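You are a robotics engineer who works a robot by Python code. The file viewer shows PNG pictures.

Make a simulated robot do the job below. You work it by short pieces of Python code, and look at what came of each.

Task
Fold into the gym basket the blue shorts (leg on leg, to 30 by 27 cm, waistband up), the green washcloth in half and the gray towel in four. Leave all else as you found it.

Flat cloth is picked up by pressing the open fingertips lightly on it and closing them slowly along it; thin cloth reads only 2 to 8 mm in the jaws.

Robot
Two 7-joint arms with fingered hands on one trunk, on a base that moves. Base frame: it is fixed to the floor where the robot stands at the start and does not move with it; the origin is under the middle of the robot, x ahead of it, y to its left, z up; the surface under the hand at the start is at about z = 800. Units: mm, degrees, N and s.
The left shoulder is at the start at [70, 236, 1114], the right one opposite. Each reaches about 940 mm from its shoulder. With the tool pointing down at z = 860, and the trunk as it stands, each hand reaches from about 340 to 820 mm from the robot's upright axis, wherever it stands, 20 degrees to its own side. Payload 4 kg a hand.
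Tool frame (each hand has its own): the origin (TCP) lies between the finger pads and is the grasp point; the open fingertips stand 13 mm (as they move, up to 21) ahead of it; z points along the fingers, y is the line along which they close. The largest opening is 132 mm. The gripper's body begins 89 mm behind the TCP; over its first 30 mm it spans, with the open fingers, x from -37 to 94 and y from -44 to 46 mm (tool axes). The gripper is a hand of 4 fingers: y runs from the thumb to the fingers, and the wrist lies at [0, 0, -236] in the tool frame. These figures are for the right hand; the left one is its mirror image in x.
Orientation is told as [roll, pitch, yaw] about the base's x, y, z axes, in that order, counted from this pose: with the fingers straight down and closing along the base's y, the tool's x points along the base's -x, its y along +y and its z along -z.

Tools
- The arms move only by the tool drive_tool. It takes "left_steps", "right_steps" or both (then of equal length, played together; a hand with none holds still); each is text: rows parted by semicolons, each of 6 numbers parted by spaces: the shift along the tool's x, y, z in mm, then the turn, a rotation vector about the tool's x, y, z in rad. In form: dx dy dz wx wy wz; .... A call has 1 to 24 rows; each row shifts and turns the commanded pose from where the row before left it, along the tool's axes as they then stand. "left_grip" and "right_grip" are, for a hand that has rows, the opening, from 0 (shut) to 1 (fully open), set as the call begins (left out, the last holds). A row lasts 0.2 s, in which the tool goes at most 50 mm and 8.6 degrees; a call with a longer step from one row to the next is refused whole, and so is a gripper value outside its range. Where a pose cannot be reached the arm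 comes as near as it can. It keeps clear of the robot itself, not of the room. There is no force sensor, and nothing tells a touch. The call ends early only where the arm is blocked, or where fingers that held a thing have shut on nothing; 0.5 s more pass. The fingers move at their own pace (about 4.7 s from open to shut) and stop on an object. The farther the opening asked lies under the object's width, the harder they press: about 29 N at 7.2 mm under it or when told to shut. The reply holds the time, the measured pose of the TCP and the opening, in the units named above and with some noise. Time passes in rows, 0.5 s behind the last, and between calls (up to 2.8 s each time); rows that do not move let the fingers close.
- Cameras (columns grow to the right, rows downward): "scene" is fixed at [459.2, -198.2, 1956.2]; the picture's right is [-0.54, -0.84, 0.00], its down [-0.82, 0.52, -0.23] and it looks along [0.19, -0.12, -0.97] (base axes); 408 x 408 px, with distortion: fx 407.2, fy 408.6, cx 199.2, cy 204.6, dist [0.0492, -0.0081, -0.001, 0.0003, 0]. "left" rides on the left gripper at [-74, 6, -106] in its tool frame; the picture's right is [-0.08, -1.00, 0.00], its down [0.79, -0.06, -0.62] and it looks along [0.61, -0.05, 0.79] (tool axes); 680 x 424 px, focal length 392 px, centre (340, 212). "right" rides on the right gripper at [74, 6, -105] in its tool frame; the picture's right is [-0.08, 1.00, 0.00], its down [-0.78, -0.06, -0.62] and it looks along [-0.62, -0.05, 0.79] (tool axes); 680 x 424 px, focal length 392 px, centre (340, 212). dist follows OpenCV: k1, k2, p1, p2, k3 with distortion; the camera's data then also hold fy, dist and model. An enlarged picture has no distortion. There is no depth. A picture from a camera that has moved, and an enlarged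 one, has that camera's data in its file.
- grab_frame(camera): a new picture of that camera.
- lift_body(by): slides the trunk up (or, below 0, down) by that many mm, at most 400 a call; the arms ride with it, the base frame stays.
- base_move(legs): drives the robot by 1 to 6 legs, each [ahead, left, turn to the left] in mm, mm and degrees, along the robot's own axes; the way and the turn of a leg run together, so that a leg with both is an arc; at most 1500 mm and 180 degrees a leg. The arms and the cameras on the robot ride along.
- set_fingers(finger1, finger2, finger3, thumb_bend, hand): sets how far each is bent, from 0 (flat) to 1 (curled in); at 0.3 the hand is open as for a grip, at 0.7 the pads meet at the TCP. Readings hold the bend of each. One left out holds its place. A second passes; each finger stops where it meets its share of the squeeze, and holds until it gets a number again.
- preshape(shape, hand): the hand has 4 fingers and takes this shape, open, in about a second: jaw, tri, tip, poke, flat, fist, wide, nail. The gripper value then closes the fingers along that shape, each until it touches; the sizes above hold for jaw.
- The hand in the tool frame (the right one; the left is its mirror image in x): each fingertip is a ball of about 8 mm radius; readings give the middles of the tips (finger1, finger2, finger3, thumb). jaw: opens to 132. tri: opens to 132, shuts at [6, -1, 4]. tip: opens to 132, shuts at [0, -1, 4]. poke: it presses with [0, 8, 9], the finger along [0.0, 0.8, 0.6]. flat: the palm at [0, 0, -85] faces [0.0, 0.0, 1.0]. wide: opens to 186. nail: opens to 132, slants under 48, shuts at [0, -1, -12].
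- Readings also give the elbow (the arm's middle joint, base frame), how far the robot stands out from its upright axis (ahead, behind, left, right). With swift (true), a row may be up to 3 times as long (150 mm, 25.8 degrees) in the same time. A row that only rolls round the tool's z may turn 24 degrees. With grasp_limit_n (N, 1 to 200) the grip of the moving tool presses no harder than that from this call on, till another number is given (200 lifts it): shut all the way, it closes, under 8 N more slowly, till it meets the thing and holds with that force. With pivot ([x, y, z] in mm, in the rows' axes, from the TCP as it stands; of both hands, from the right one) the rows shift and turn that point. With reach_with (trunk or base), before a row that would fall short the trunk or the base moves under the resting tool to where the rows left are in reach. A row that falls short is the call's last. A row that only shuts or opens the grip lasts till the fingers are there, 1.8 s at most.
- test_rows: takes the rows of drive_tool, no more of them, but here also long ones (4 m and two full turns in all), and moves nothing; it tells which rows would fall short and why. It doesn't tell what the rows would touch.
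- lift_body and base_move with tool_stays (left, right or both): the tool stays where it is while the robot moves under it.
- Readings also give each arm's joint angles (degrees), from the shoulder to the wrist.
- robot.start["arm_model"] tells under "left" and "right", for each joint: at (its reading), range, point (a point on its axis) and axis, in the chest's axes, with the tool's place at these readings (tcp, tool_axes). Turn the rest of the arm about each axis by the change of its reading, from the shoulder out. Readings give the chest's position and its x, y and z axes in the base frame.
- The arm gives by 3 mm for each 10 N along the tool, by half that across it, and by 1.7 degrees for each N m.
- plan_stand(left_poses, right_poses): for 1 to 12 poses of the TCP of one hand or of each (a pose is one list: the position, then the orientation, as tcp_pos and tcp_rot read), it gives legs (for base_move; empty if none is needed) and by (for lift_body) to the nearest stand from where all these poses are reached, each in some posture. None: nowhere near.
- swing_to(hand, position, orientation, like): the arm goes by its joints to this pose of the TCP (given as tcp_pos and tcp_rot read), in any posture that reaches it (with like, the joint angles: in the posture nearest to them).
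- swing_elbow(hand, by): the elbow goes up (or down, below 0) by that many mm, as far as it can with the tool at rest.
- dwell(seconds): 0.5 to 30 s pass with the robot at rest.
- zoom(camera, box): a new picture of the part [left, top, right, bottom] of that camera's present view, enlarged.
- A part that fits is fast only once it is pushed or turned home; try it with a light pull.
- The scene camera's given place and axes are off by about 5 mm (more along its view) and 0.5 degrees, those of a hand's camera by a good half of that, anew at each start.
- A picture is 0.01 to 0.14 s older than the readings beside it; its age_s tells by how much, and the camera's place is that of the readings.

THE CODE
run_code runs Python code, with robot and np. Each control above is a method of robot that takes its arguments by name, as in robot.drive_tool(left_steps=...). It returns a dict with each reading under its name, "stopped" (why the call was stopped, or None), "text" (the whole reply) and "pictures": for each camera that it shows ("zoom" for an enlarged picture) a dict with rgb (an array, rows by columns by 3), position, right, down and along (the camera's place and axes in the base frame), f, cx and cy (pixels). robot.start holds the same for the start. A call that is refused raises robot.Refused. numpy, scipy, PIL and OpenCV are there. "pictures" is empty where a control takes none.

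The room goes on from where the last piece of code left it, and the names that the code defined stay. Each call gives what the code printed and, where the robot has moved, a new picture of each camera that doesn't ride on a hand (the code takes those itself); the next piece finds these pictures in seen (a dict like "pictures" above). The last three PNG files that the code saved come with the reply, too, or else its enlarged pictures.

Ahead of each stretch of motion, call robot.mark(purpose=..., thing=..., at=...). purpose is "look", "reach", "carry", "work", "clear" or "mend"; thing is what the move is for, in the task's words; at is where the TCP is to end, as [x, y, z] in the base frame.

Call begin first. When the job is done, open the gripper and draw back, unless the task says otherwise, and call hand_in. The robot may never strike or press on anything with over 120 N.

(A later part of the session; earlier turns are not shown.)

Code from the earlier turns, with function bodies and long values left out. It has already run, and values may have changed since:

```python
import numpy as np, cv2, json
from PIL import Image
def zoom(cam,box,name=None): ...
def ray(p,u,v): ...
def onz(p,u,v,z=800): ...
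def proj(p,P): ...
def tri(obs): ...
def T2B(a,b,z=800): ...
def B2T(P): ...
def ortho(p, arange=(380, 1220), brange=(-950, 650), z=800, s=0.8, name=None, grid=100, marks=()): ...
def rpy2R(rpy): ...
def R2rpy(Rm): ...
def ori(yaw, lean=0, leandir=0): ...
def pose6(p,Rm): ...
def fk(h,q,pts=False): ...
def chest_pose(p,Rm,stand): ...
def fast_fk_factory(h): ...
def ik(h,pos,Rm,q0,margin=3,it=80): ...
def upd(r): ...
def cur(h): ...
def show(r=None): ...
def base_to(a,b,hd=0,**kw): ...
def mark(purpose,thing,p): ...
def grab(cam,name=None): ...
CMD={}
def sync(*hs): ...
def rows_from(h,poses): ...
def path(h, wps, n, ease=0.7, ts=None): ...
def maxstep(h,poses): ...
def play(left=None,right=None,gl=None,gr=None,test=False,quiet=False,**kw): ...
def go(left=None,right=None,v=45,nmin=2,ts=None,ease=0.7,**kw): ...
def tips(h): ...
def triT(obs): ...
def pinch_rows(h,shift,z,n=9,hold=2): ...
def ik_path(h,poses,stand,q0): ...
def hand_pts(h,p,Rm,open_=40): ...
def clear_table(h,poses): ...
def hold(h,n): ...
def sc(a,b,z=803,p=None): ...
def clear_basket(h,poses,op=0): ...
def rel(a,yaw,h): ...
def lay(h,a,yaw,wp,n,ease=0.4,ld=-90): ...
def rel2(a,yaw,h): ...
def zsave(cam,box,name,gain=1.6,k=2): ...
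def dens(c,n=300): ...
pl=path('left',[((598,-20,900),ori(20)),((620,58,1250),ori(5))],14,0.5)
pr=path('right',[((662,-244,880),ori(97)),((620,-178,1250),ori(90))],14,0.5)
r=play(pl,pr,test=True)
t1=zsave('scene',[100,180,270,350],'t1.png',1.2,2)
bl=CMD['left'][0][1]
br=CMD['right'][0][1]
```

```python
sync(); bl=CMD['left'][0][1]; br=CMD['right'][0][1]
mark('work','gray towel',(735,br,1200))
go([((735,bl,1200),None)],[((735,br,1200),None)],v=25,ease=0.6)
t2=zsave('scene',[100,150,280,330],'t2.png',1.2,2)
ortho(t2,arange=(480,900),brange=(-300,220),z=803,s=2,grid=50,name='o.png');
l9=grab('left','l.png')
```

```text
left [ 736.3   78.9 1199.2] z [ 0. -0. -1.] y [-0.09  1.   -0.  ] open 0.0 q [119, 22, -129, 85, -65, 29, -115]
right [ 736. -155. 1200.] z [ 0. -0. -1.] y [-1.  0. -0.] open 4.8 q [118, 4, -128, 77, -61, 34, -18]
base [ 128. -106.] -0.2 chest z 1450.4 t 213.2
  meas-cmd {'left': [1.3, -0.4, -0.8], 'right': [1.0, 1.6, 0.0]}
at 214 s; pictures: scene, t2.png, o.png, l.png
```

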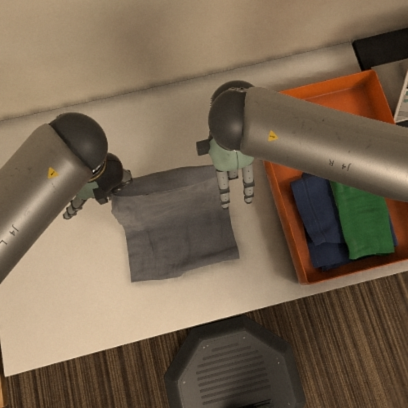

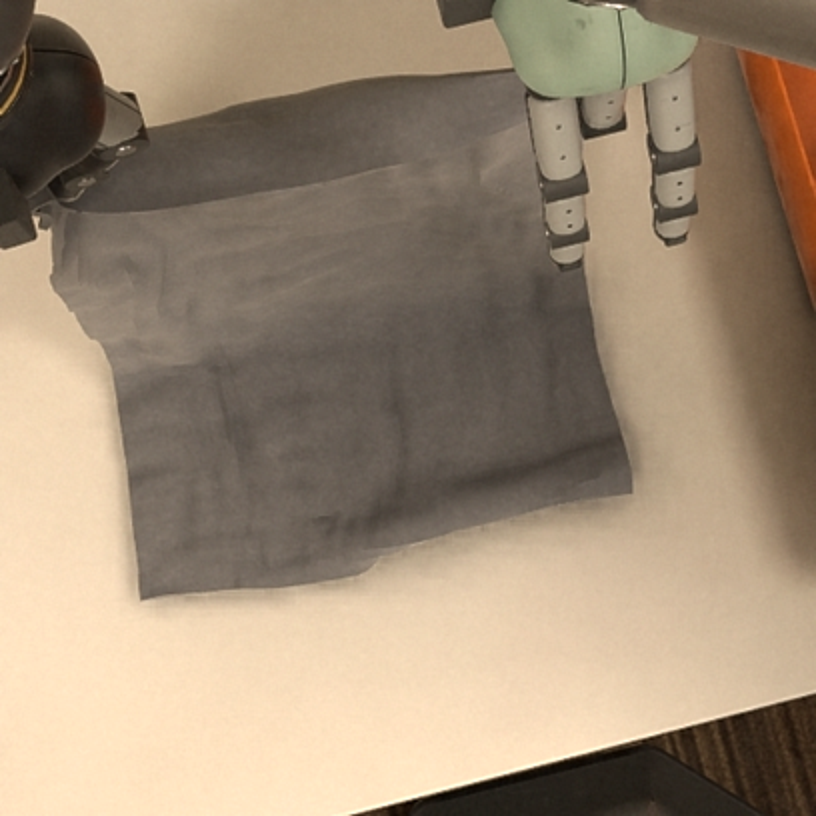

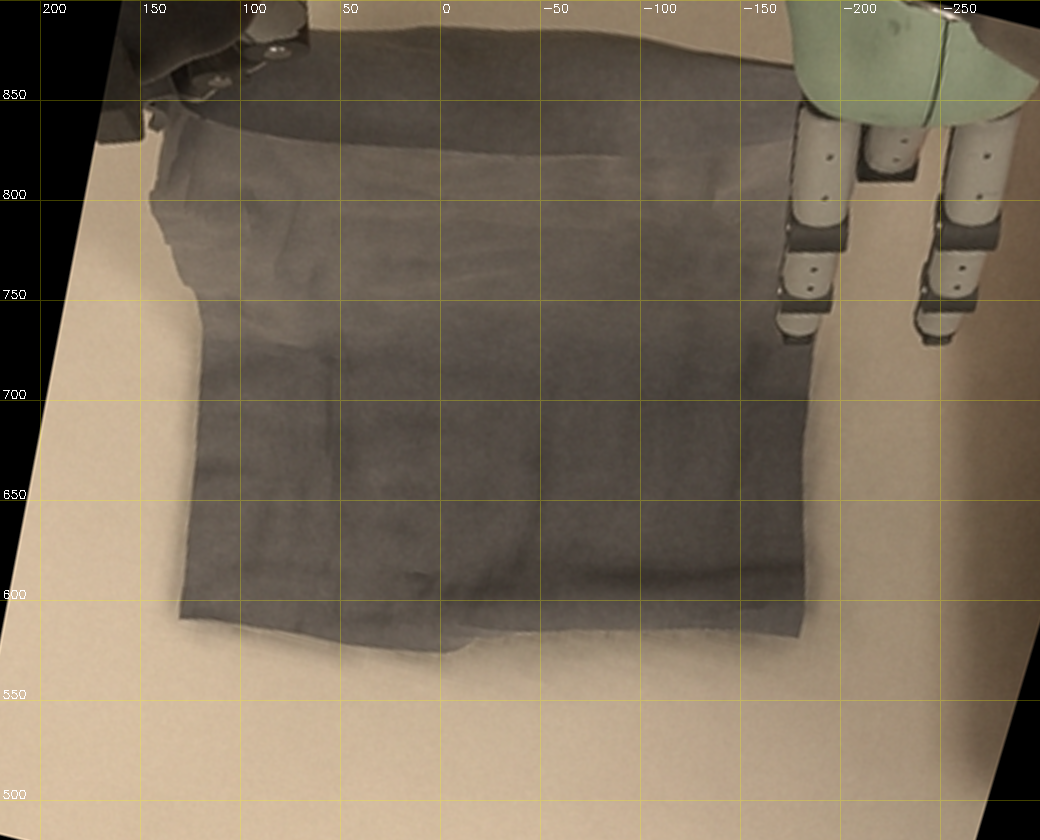

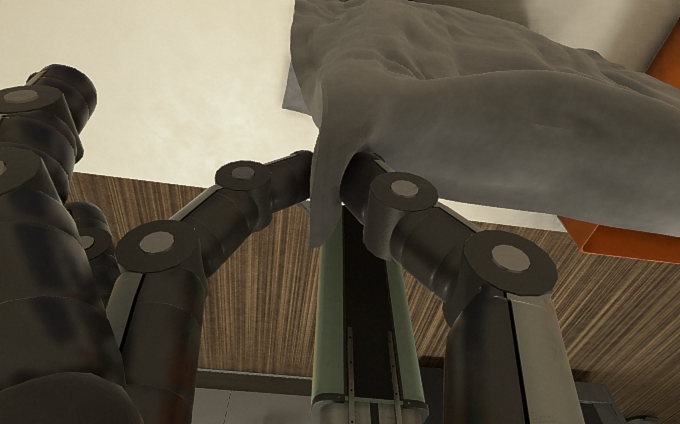

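```python
t2=zsave('scene',[165,225,245,295],'t2.png',1.5,2)
zr=zsave('right',[300,0,460,100],'zr.png',1.3)
```

```text
at 214 s; pictures: t2.png, zr.png
```

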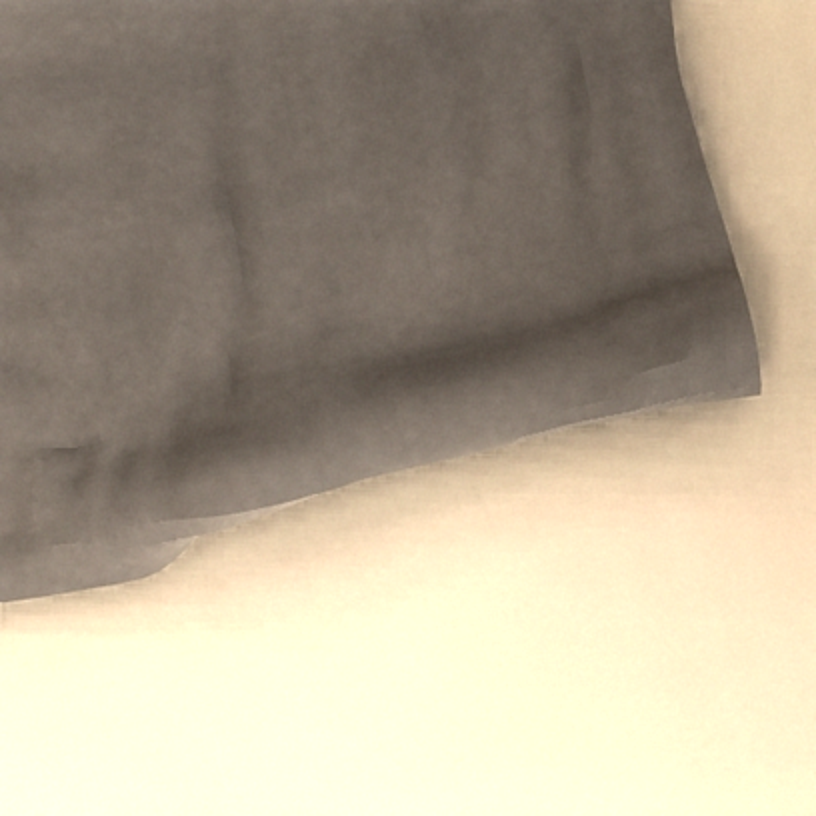

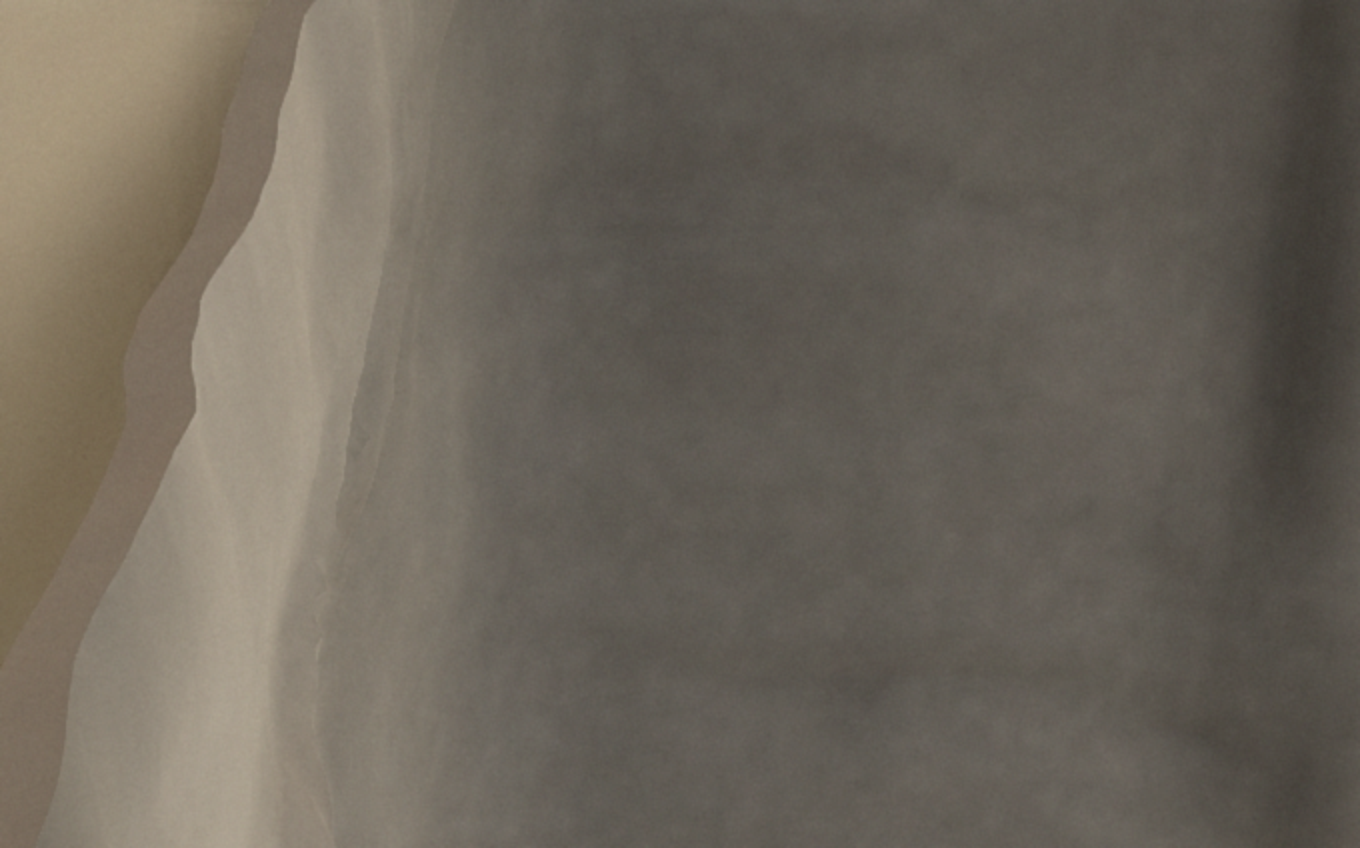

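```python
mark('work','gray towel',(895,-160,1195))
base_to(215,-100,0); sync()
go([((895,80,1195),None)],[((895,-158,1195),None)],v=18,ease=0.6)
t2=zsave('scene',[100,130,280,310],'t2.png',1.3,2)
ortho(t2,arange=(480,950),brange=(-300,220),z=803,s=2,grid=50,name='o.png');
```

```text
left [ 825.8   87.2 1198.7] z [-0. -0. -1.] y [-0.09  1.   -0.  ] open 0.0 q [119, 22, -129, 85, -65, 29, -115]
right [ 825.5 -147.5 1199. ] z [ 0. -0. -1.] y [-1. -0.  0.] open 4.8 q [118, 5, -128, 77, -61, 34, -18]
base [216. -96.] 0.0 chest z 1450.5 t 215.8
left [ 893.9   80.  1196.4] z [ 0.  0. -1.] y [-0.09  1.    0.  ] open 0.0 q [112, 11, -132, 60, -68, 37, -127]
right [ 894.1 -158.  1196. ] z [ 0.01 -0.   -1.  ] y [-1.   -0.   -0.01] open 4.8 q [110, -4, -133, 50, -67, 43, -34]
base [216. -96.] 0.0 chest z 1450.1 t 218.2
  meas-cmd {'left': [-1.1, -0.0, 1.4], 'right': [-0.9, 0.0, 1.0]}
at 219 s; pictures: scene, t2.png, o.png
```

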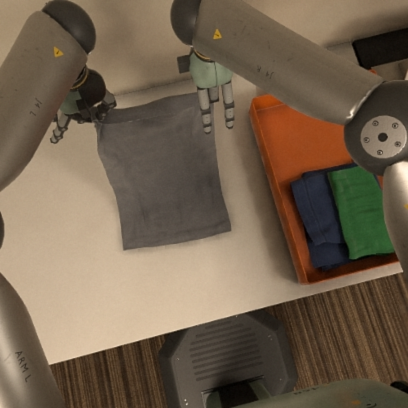

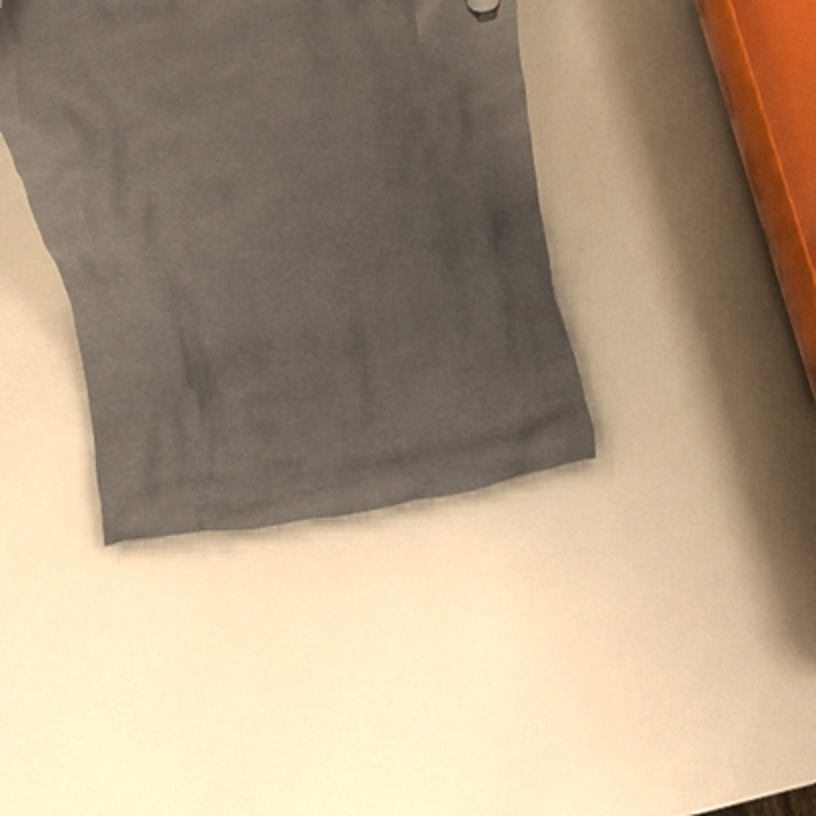

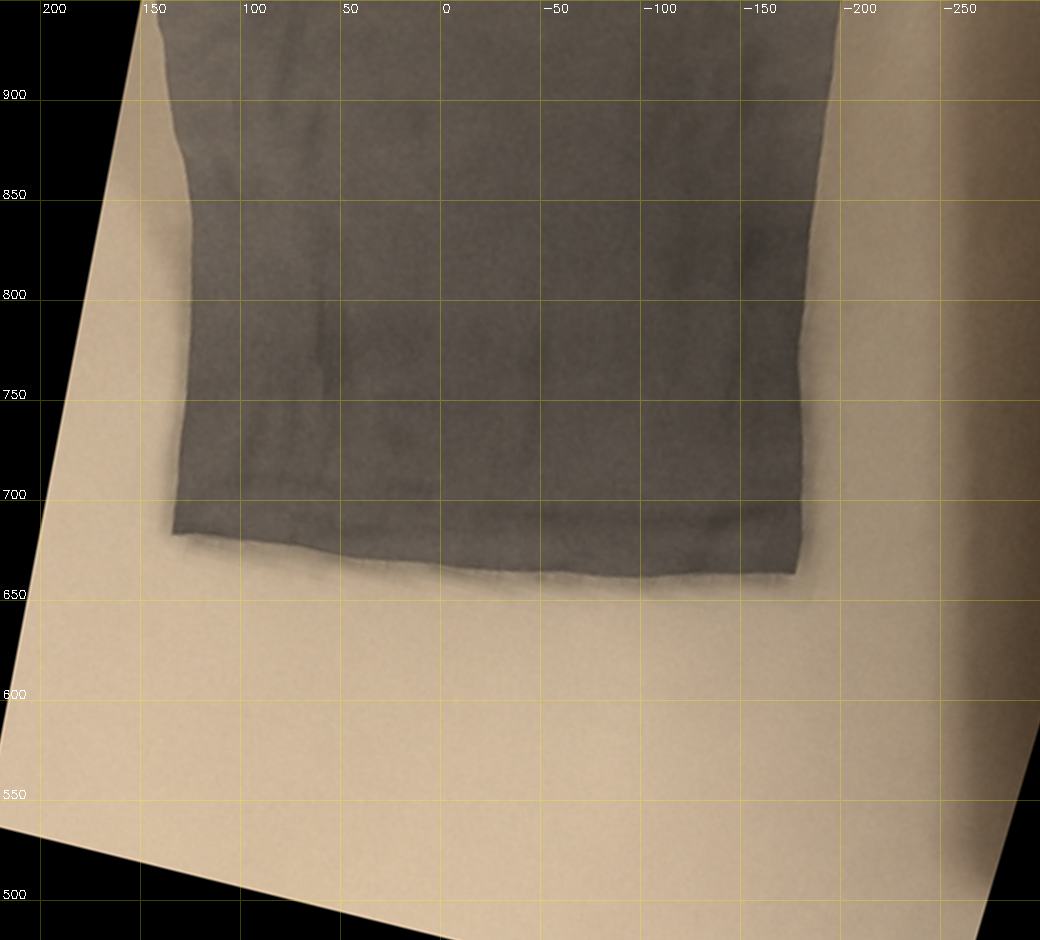

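```python
pl=path('left',[((935,76,1115),ori(3,8)),((976,72,1058),ori(2,14))],7,0.7)+[]
pr=path('right',[((922,-162,1115),ori(88,8)),((960,-166,1058),ori(87,14))],7,0.7)
sv=dict(CMD); CMD['left']=pl[-1]; CMD['right']=pr[-1]
pl2=path('left',[((900,74,1005),ori(2,8)),((790,78,895),ori(2,0))],11,0.6); pr2=path('right',[((884,-166,1005),ori(87,8)),((778,-163,900),ori(87,0))],11,0.6)
CMD.update(sv); pl+=pl2; pr+=pr2
print(maxstep('left',pl),maxstep('right',pr),[round(np.linalg.norm(a[0]-b[0])) for a,b in zip(pl,pr)])
r=play(pl,pr,test=True)
if 'every row' in r['text']:
    mark('work','gray towel',(778,-163,900)); play(pl,pr)
t2=zsave('scene',[100,110,280,290],'t2.png',1.3,2)
l9=grab('left','l.png'); r9=grab('right')
A=dict(arange=(620,1020),brange=(-260,220),z=806,s=1.8,grid=50)
Image.fromarray((np.clip(np.hstack([ortho(t2,**A),ortho(l9,**A)])*1.2,0,255)).astype(np.uint8)).save('o.png')
```

```text
(np.float64(31.53724510682023), np.float64(2.920082093979581)) (np.float64(29.86370785465132), np.float64(2.9089156345447416)) [238, 238, 238, 238, 239, 239, 239, 239, 239, 240, 240, 241, 241, 241, 241, 241, 241, 241]
TEST every row is in reach
left fingertips at the last pose, as now bent (base frame): [[817.0, -108.0, 892.0], [776.0, -167.0, 891.0], [775.0, -87.0, 896.0], [770.0, -185.0, 892.0]]
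right fingertips at the last pose, as now bent (base frame): [[605.0, -394.0, 897.0], [682.0, -400.0, 896.0], [621.0, -351.0, 897.0], [699.0, -407.0, 899.0]]
left [788.5  78.2 896. ] z [ 0.01  0.   -1.  ] y [-0.03  1.    0.  ] open 0.0 q [82, 19, -127, 70, -50, 5, -122]
right [ 777.9 -163.4  901.1] z [ 0. -0. -1.] y [-1.    0.05 -0.  ] open 4.8 q [81, 6, -123, 66, -55, 4, -23]
base [216. -96.] 0.0 chest z 1449.5 t 224.5
  meas-cmd {'left': [-1.5, 0.2, 1.0], 'right': [-0.1, -0.4, 1.1]}
at 225 s; pictures: scene, t2.png, l.png, o.png
```

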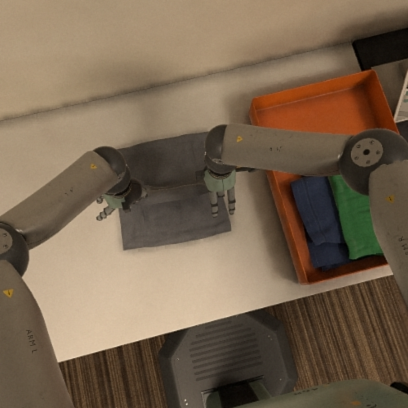

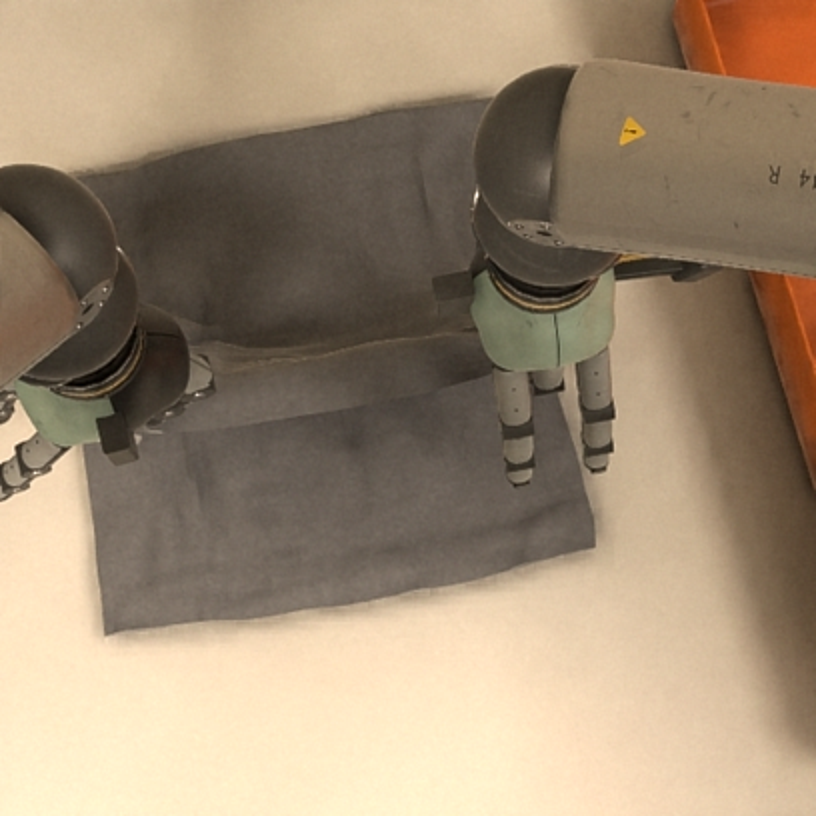

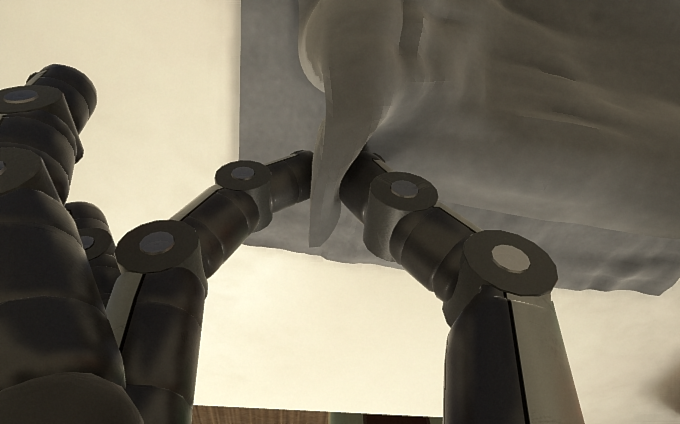

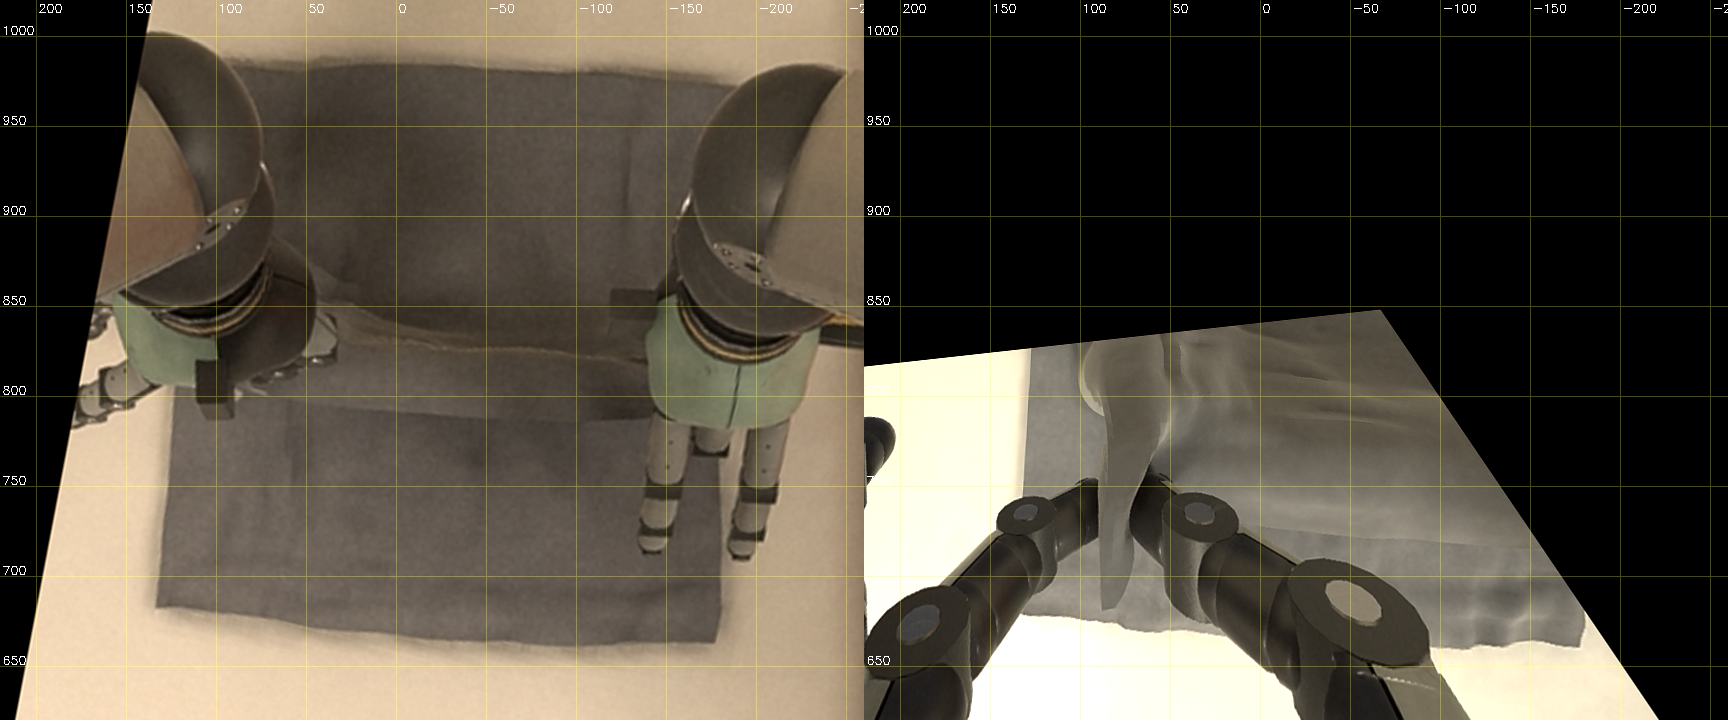

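```python
mark('work','gray towel',(700,-163,824))
go([((730,80,848),None),((696,81,829),None)],[((728,-163,850),None),((698,-162,825),None)],v=18,ease=0.7)
t2=zsave('scene',[100,110,280,290],'t2.png',1.3,2)
l9=grab('left','l.png'); r9=grab('right','r.png')
```

```text
left [695.   81.6 830.1] z [ 0.01  0.   -1.  ] y [-0.03  1.    0.  ] open 0.0 q [74, 25, -125, 81, -46, -10, -120]
right [ 697.8 -162.3  826.1] z [ 0. -0. -1.] y [-1.    0.05 -0.  ] open 4.8 q [71, 9, -123, 72, -50, -8, -21]
base [216. -96.] 0.0 chest z 1450.6 t 226.7
  meas-cmd {'left': [-1.0, 0.6, 1.1], 'right': [-0.2, -0.3, 1.1]}
at 227 s; pictures: scene, t2.png, l.png, r.png
```

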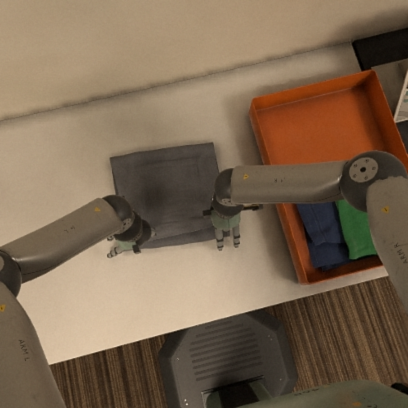

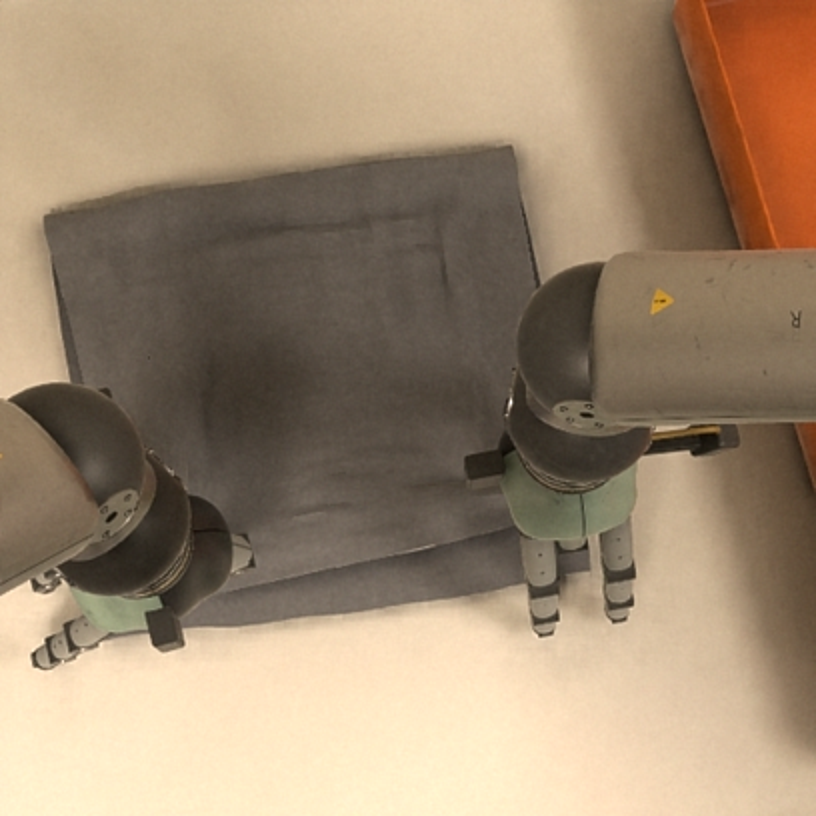

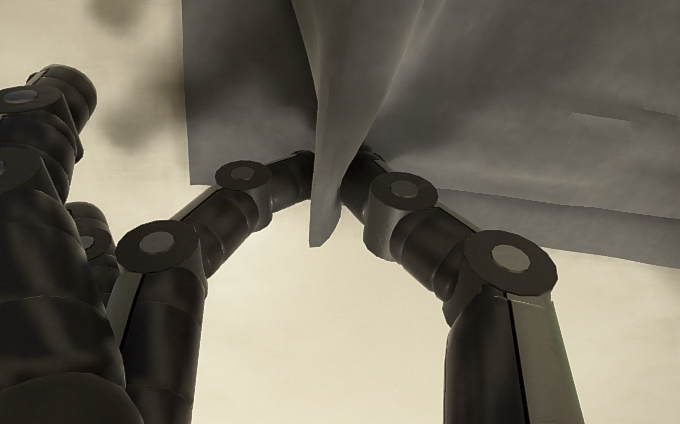

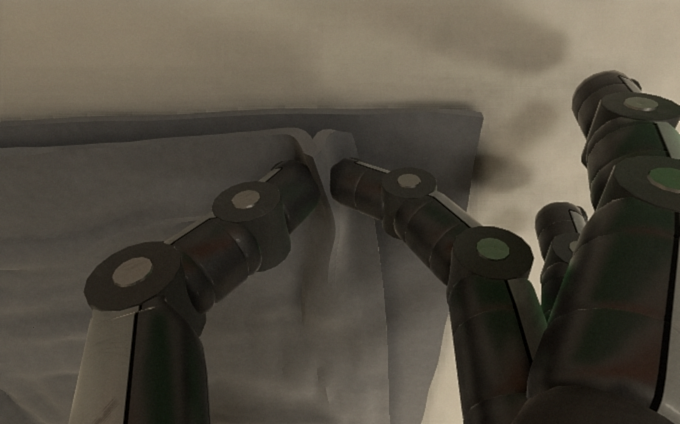

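```python
A=dict(arange=(620,1020),brange=(-260,220),z=808,s=1.4,grid=50)
Image.fromarray((np.clip(np.hstack([ortho(t2,**A),ortho(l9,**A),ortho(r9,**A)])*1.25,0,255)).astype(np.uint8)).save('o.png')
```

```text
at 227 s; pictures: none, as the robot has not moved
```

View /workdir/runs/start0/o.png

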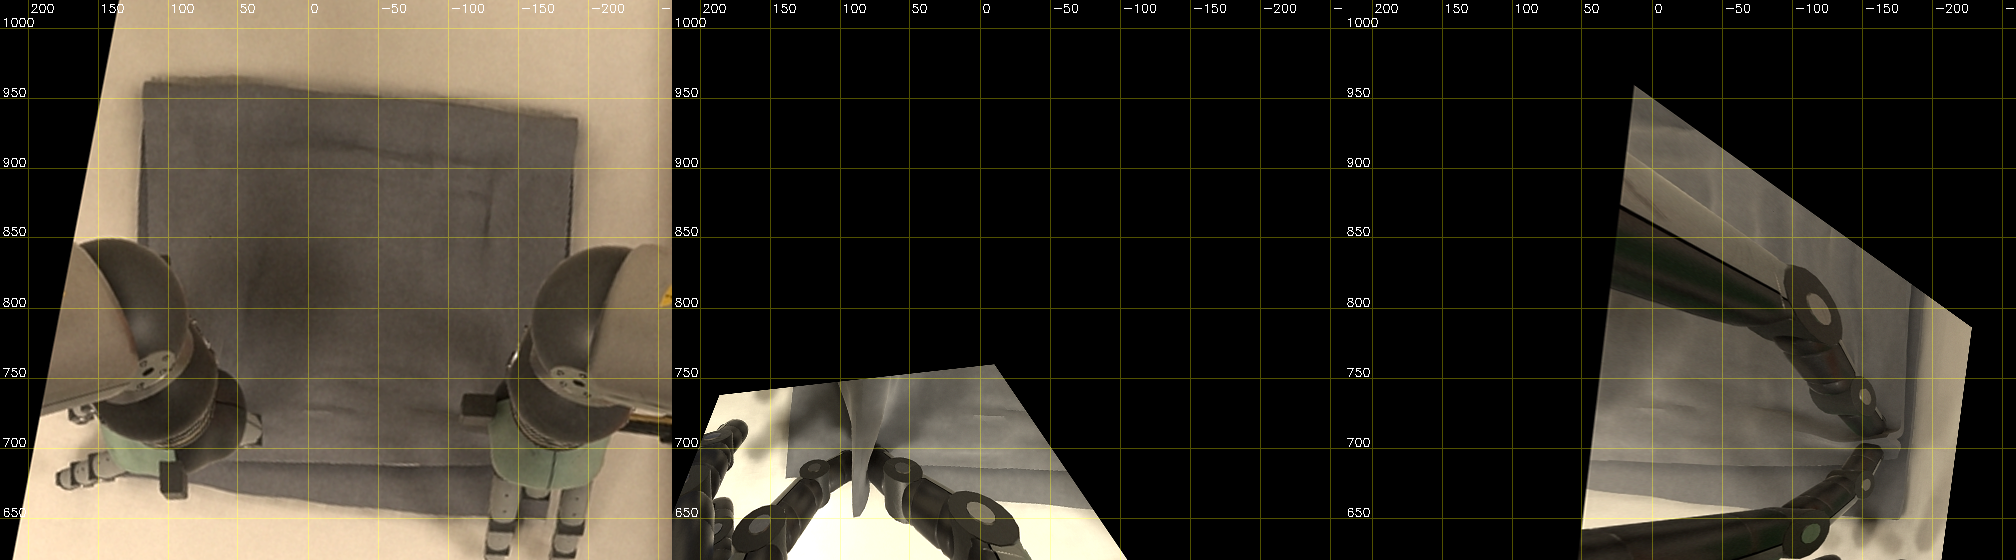

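```python
mark('work','gray towel',(680,-160,824))
go([((690,83,834),None),((688,84,828),None)],[((684,-160,834),None),((678,-158,824),None)],v=8,ease=0.6)
mark('clear','gray towel',(690,-158,900))
pl=hold('left',7)+path('left',[((690,86,900),None)],5); pr=hold('right',7)+path('right',[((676,-158,900),None)],5)
play(pl,pr,gl=50,gr=46)
t2=zsave('scene',[100,110,280,290],'t2.png',1.3,2)
l9=grab('left','l.png'); r9=grab('right','r.png')
```

```text
left [686.8  84.7 828.9] z [ 0.  0. -1.] y [-0.03  1.    0.  ] open 0.0 q [73, 26, -125, 83, -46, -11, -120]
right [ 678.2 -159.3  824.7] z [ 0.   -0.01 -1.  ] y [-1.    0.05 -0.  ] open 4.8 q [71, 10, -123, 76, -51, -11, -19]
base [216. -96.] 0.0 chest z 1450.6 t 227.9
  meas-cmd {'left': [-1.2, 0.7, 0.9], 'right': [0.2, -1.3, 0.7]}
left [689.3  87.1 901.3] z [ 0.  0. -1.] y [-0.03  1.    0.  ] open 50.8 q [81, 31, -123, 94, -53, -10, -116]
right [ 675.9 -158.6  901.1] z [ 0.01 -0.   -1.  ] y [-1.    0.05 -0.01] open 46.2 q [78, 14, -118, 89, -58, -11, -12]
base [216. -96.] 0.0 chest z 1450.6 t 231.5
  meas-cmd {'left': [-0.7, 1.1, 1.3], 'right': [-0.1, -0.6, 1.1]}
at 231 s; pictures: scene, t2.png, l.png, r.png
```

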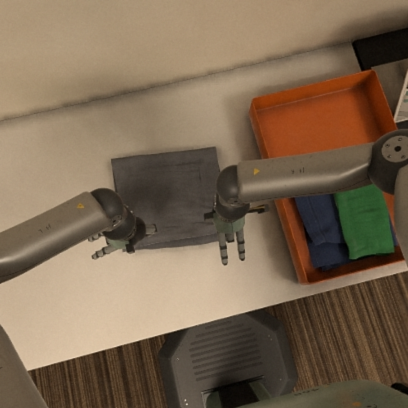

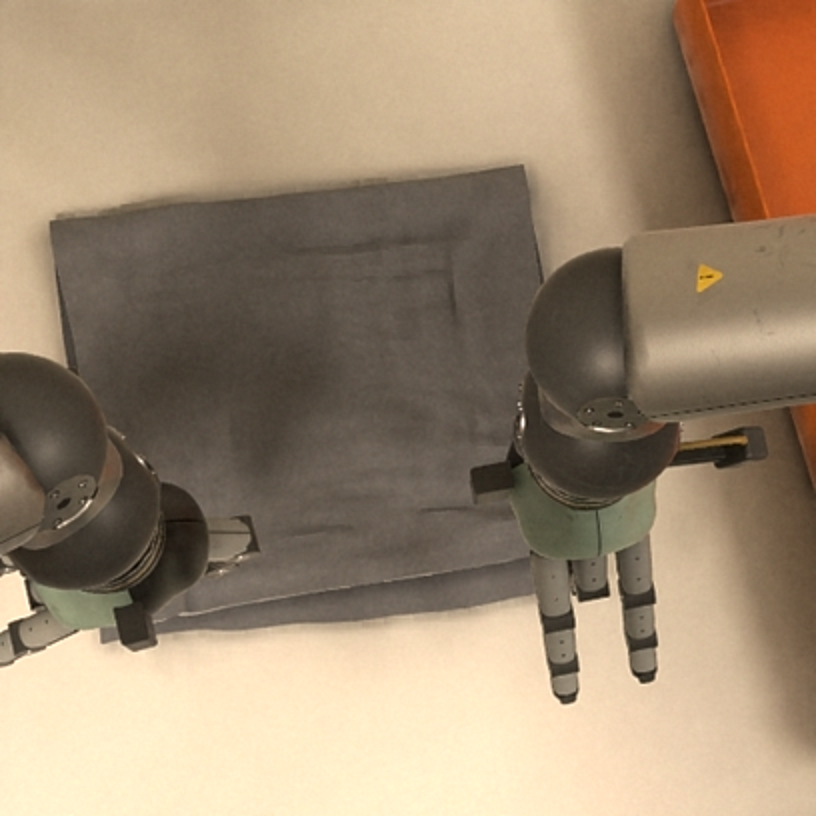

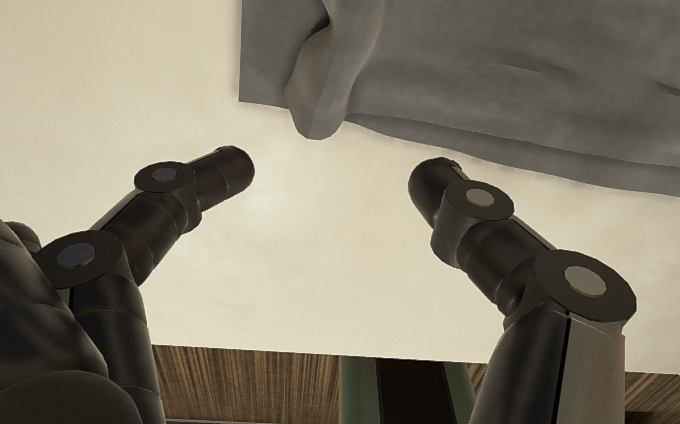

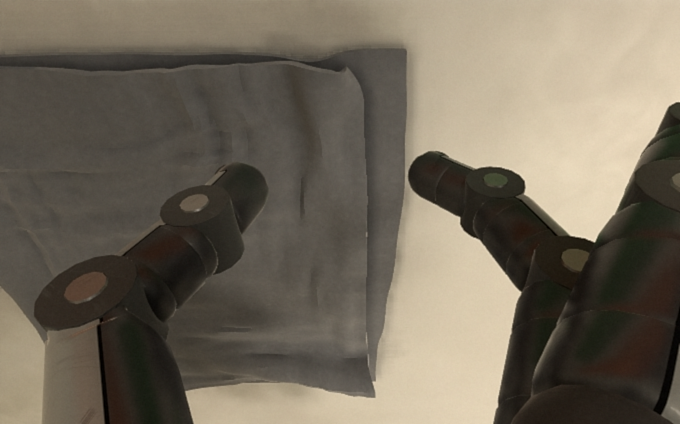

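```python
A=dict(arange=(600,1000),brange=(-240,200),z=808,s=1.5,grid=50)
Image.fromarray((np.clip(np.hstack([ortho(t2,**A),ortho(l9,**A),ortho(r9,**A)])*1.2,0,255)).astype(np.uint8)).save('o.png')
zl=zsave('left',[210,0,450,150],'zl.png',1.2); zr=zsave('right',[200,20,440,170],'zr.png',1.4)
```

```text
at 231 s; pictures: o.png, zl.png, zr.png
```

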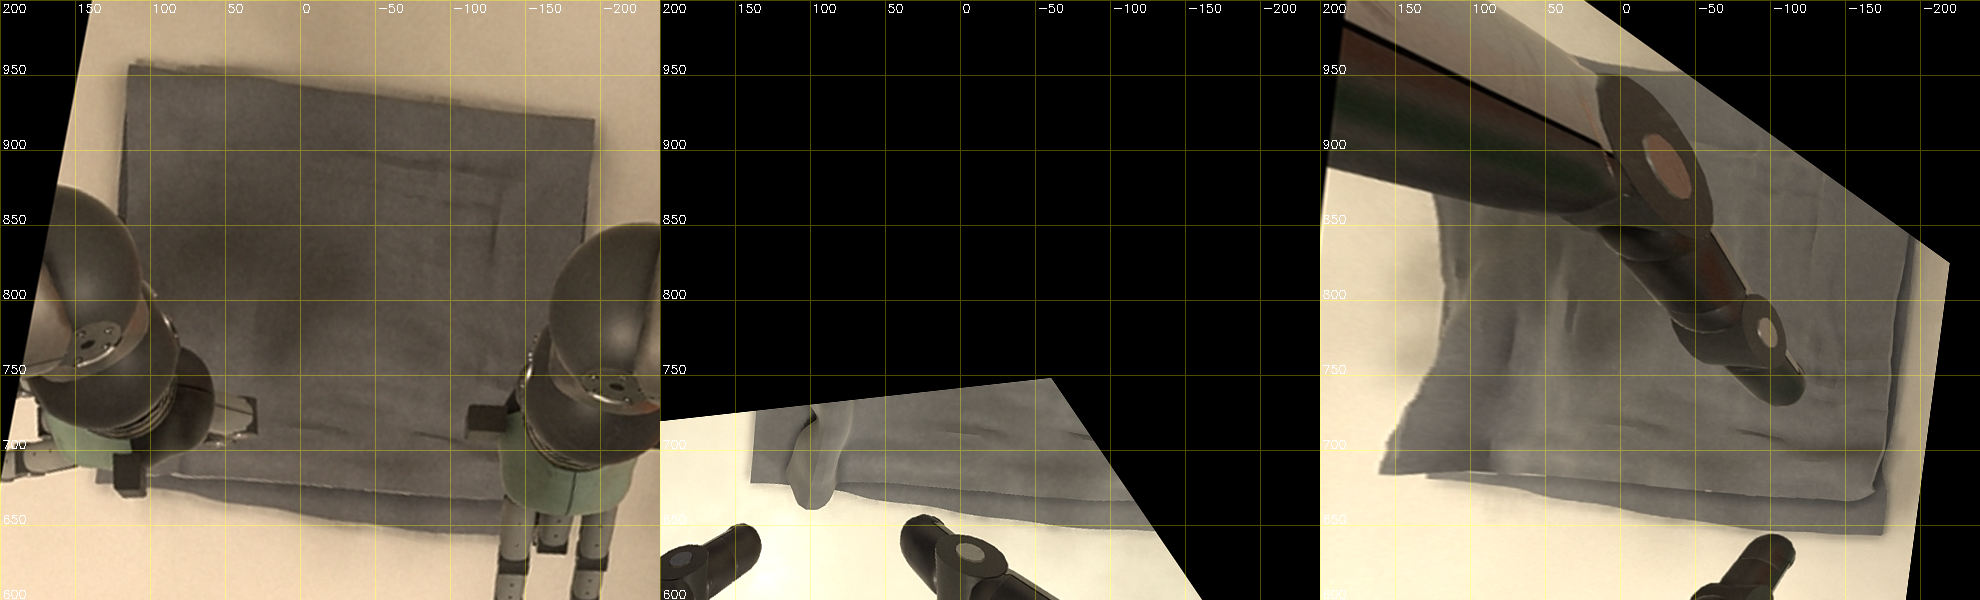

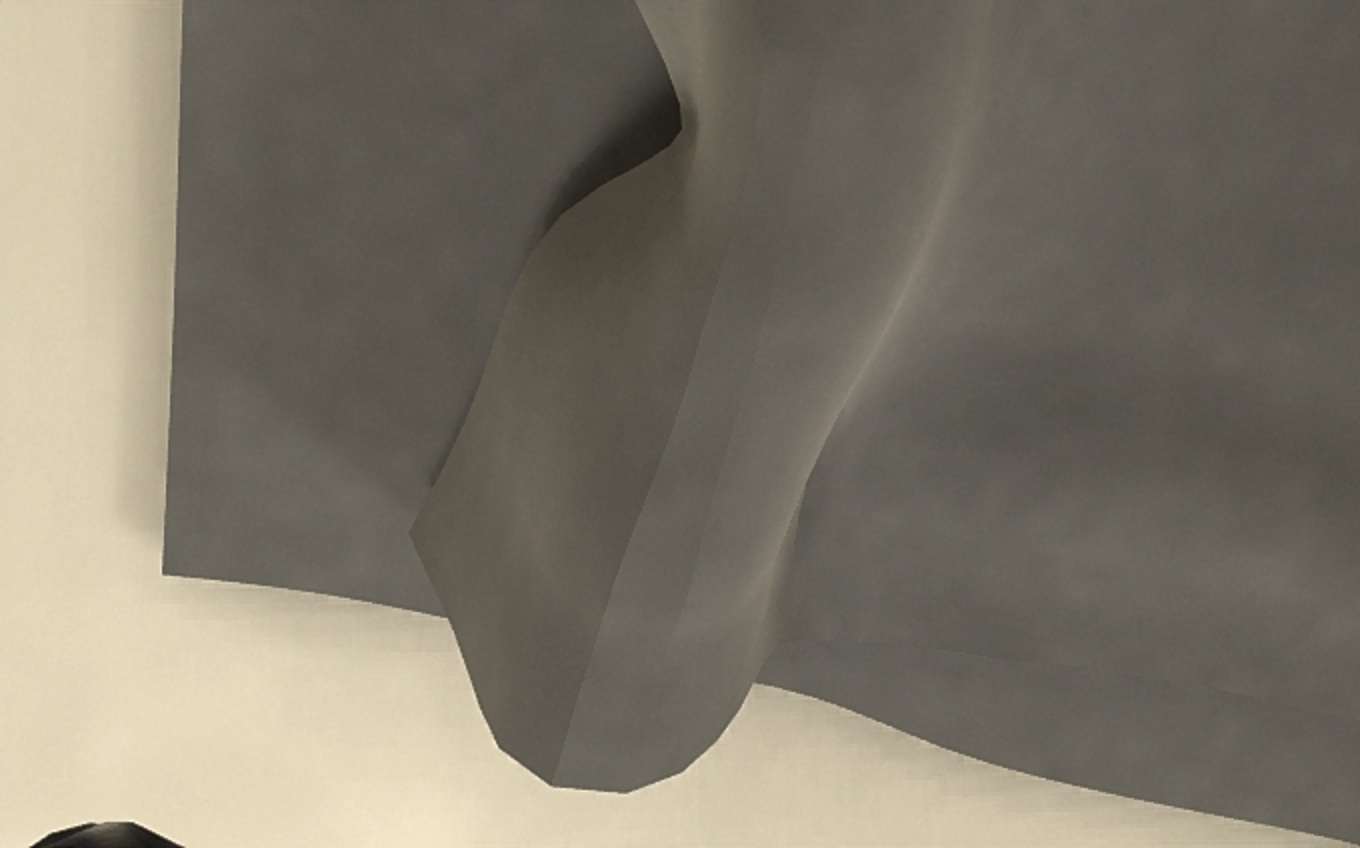

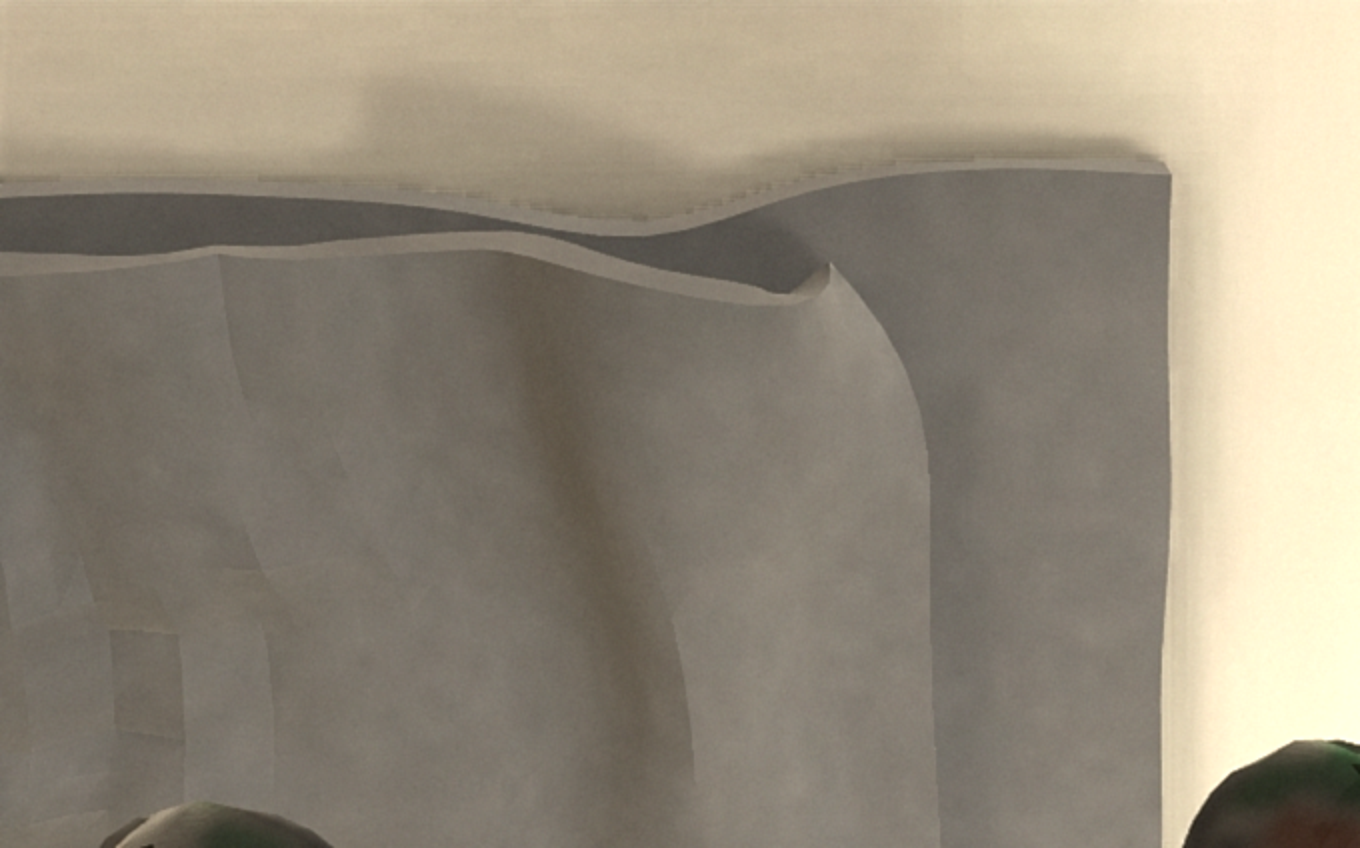

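```python
mark('reach','gray towel',(912,-40,860))
upd(robot.lift_body(by=-190,tool_stays='both'))
base_to(275,-70,0)
for h in ('left','right'): upd(robot.preshape(shape='jaw',hand=h))
sync()
pl=path('left',[((880,60,905),None),((912,-40,885),ori(-5))],16,ts=[1,2]); pr=path('right',[((705,-110,900),ori(35)),((702,-21,885),ori(-5))],16,ts=[1,2])
print(maxstep('left',pl),maxstep('right',pr),[round(np.linalg.norm(a[0]-b[0])) for a,b in zip(pl,pr)])
r=play(pl,pr,test=True)
if 'every row' in r['text'] and maxstep('right',pr)[1]<8.55: play(pl,pr,gl=54,gr=54)
l9=grab('left','l.png'); r9=grab('right','r.png')
A=dict(arange=(600,1000),brange=(-240,200),z=807,s=1.8,grid=50,marks=tips('left')+tips('right'))
Image.fromarray((np.clip(np.hstack([ortho(l9,**A),ortho(r9,**A)])*1.2,0,255)).astype(np.uint8)).save('o.png')
```

```text
left [747.2 112.8 900.8] z [ 0.  0. -1.] y [-0.03  1.    0.  ] open 50.8 q [102, 38, -115, 113, -70, 2, -105]
right [ 733.9 -132.4  900.5] z [ 0.  0. -1.] y [-1.    0.05  0.  ] open 46.2 q [98, 20, -108, 108, -73, 2, 0]
base [273. -72.] 0.0 chest z 1261.1 t 236.4
(np.float64(22.713493356571092), np.float64(1.1841411719862172)) (np.float64(14.561359553228286), np.float64(9.051303293310259)) [245, 244, 244, 244, 246, 247, 247, 244, 237, 228, 220, 214, 211, 210, 210, 211]
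TEST every row is in reach
left fingertips at the last pose, as now bent (base frame): [[903.0, -268.0, 880.0], [881.0, -259.0, 880.0], [860.0, -250.0, 880.0], [822.0, -397.0, 881.0]]
right fingertips at the last pose, as now bent (base frame): [[667.0, -165.0, 879.0], [687.0, -177.0, 879.0], [710.0, -183.0, 880.0], [629.0, -310.0, 880.0]]
at 238 s; pictures: scene, l.png, r.png, o.png
```

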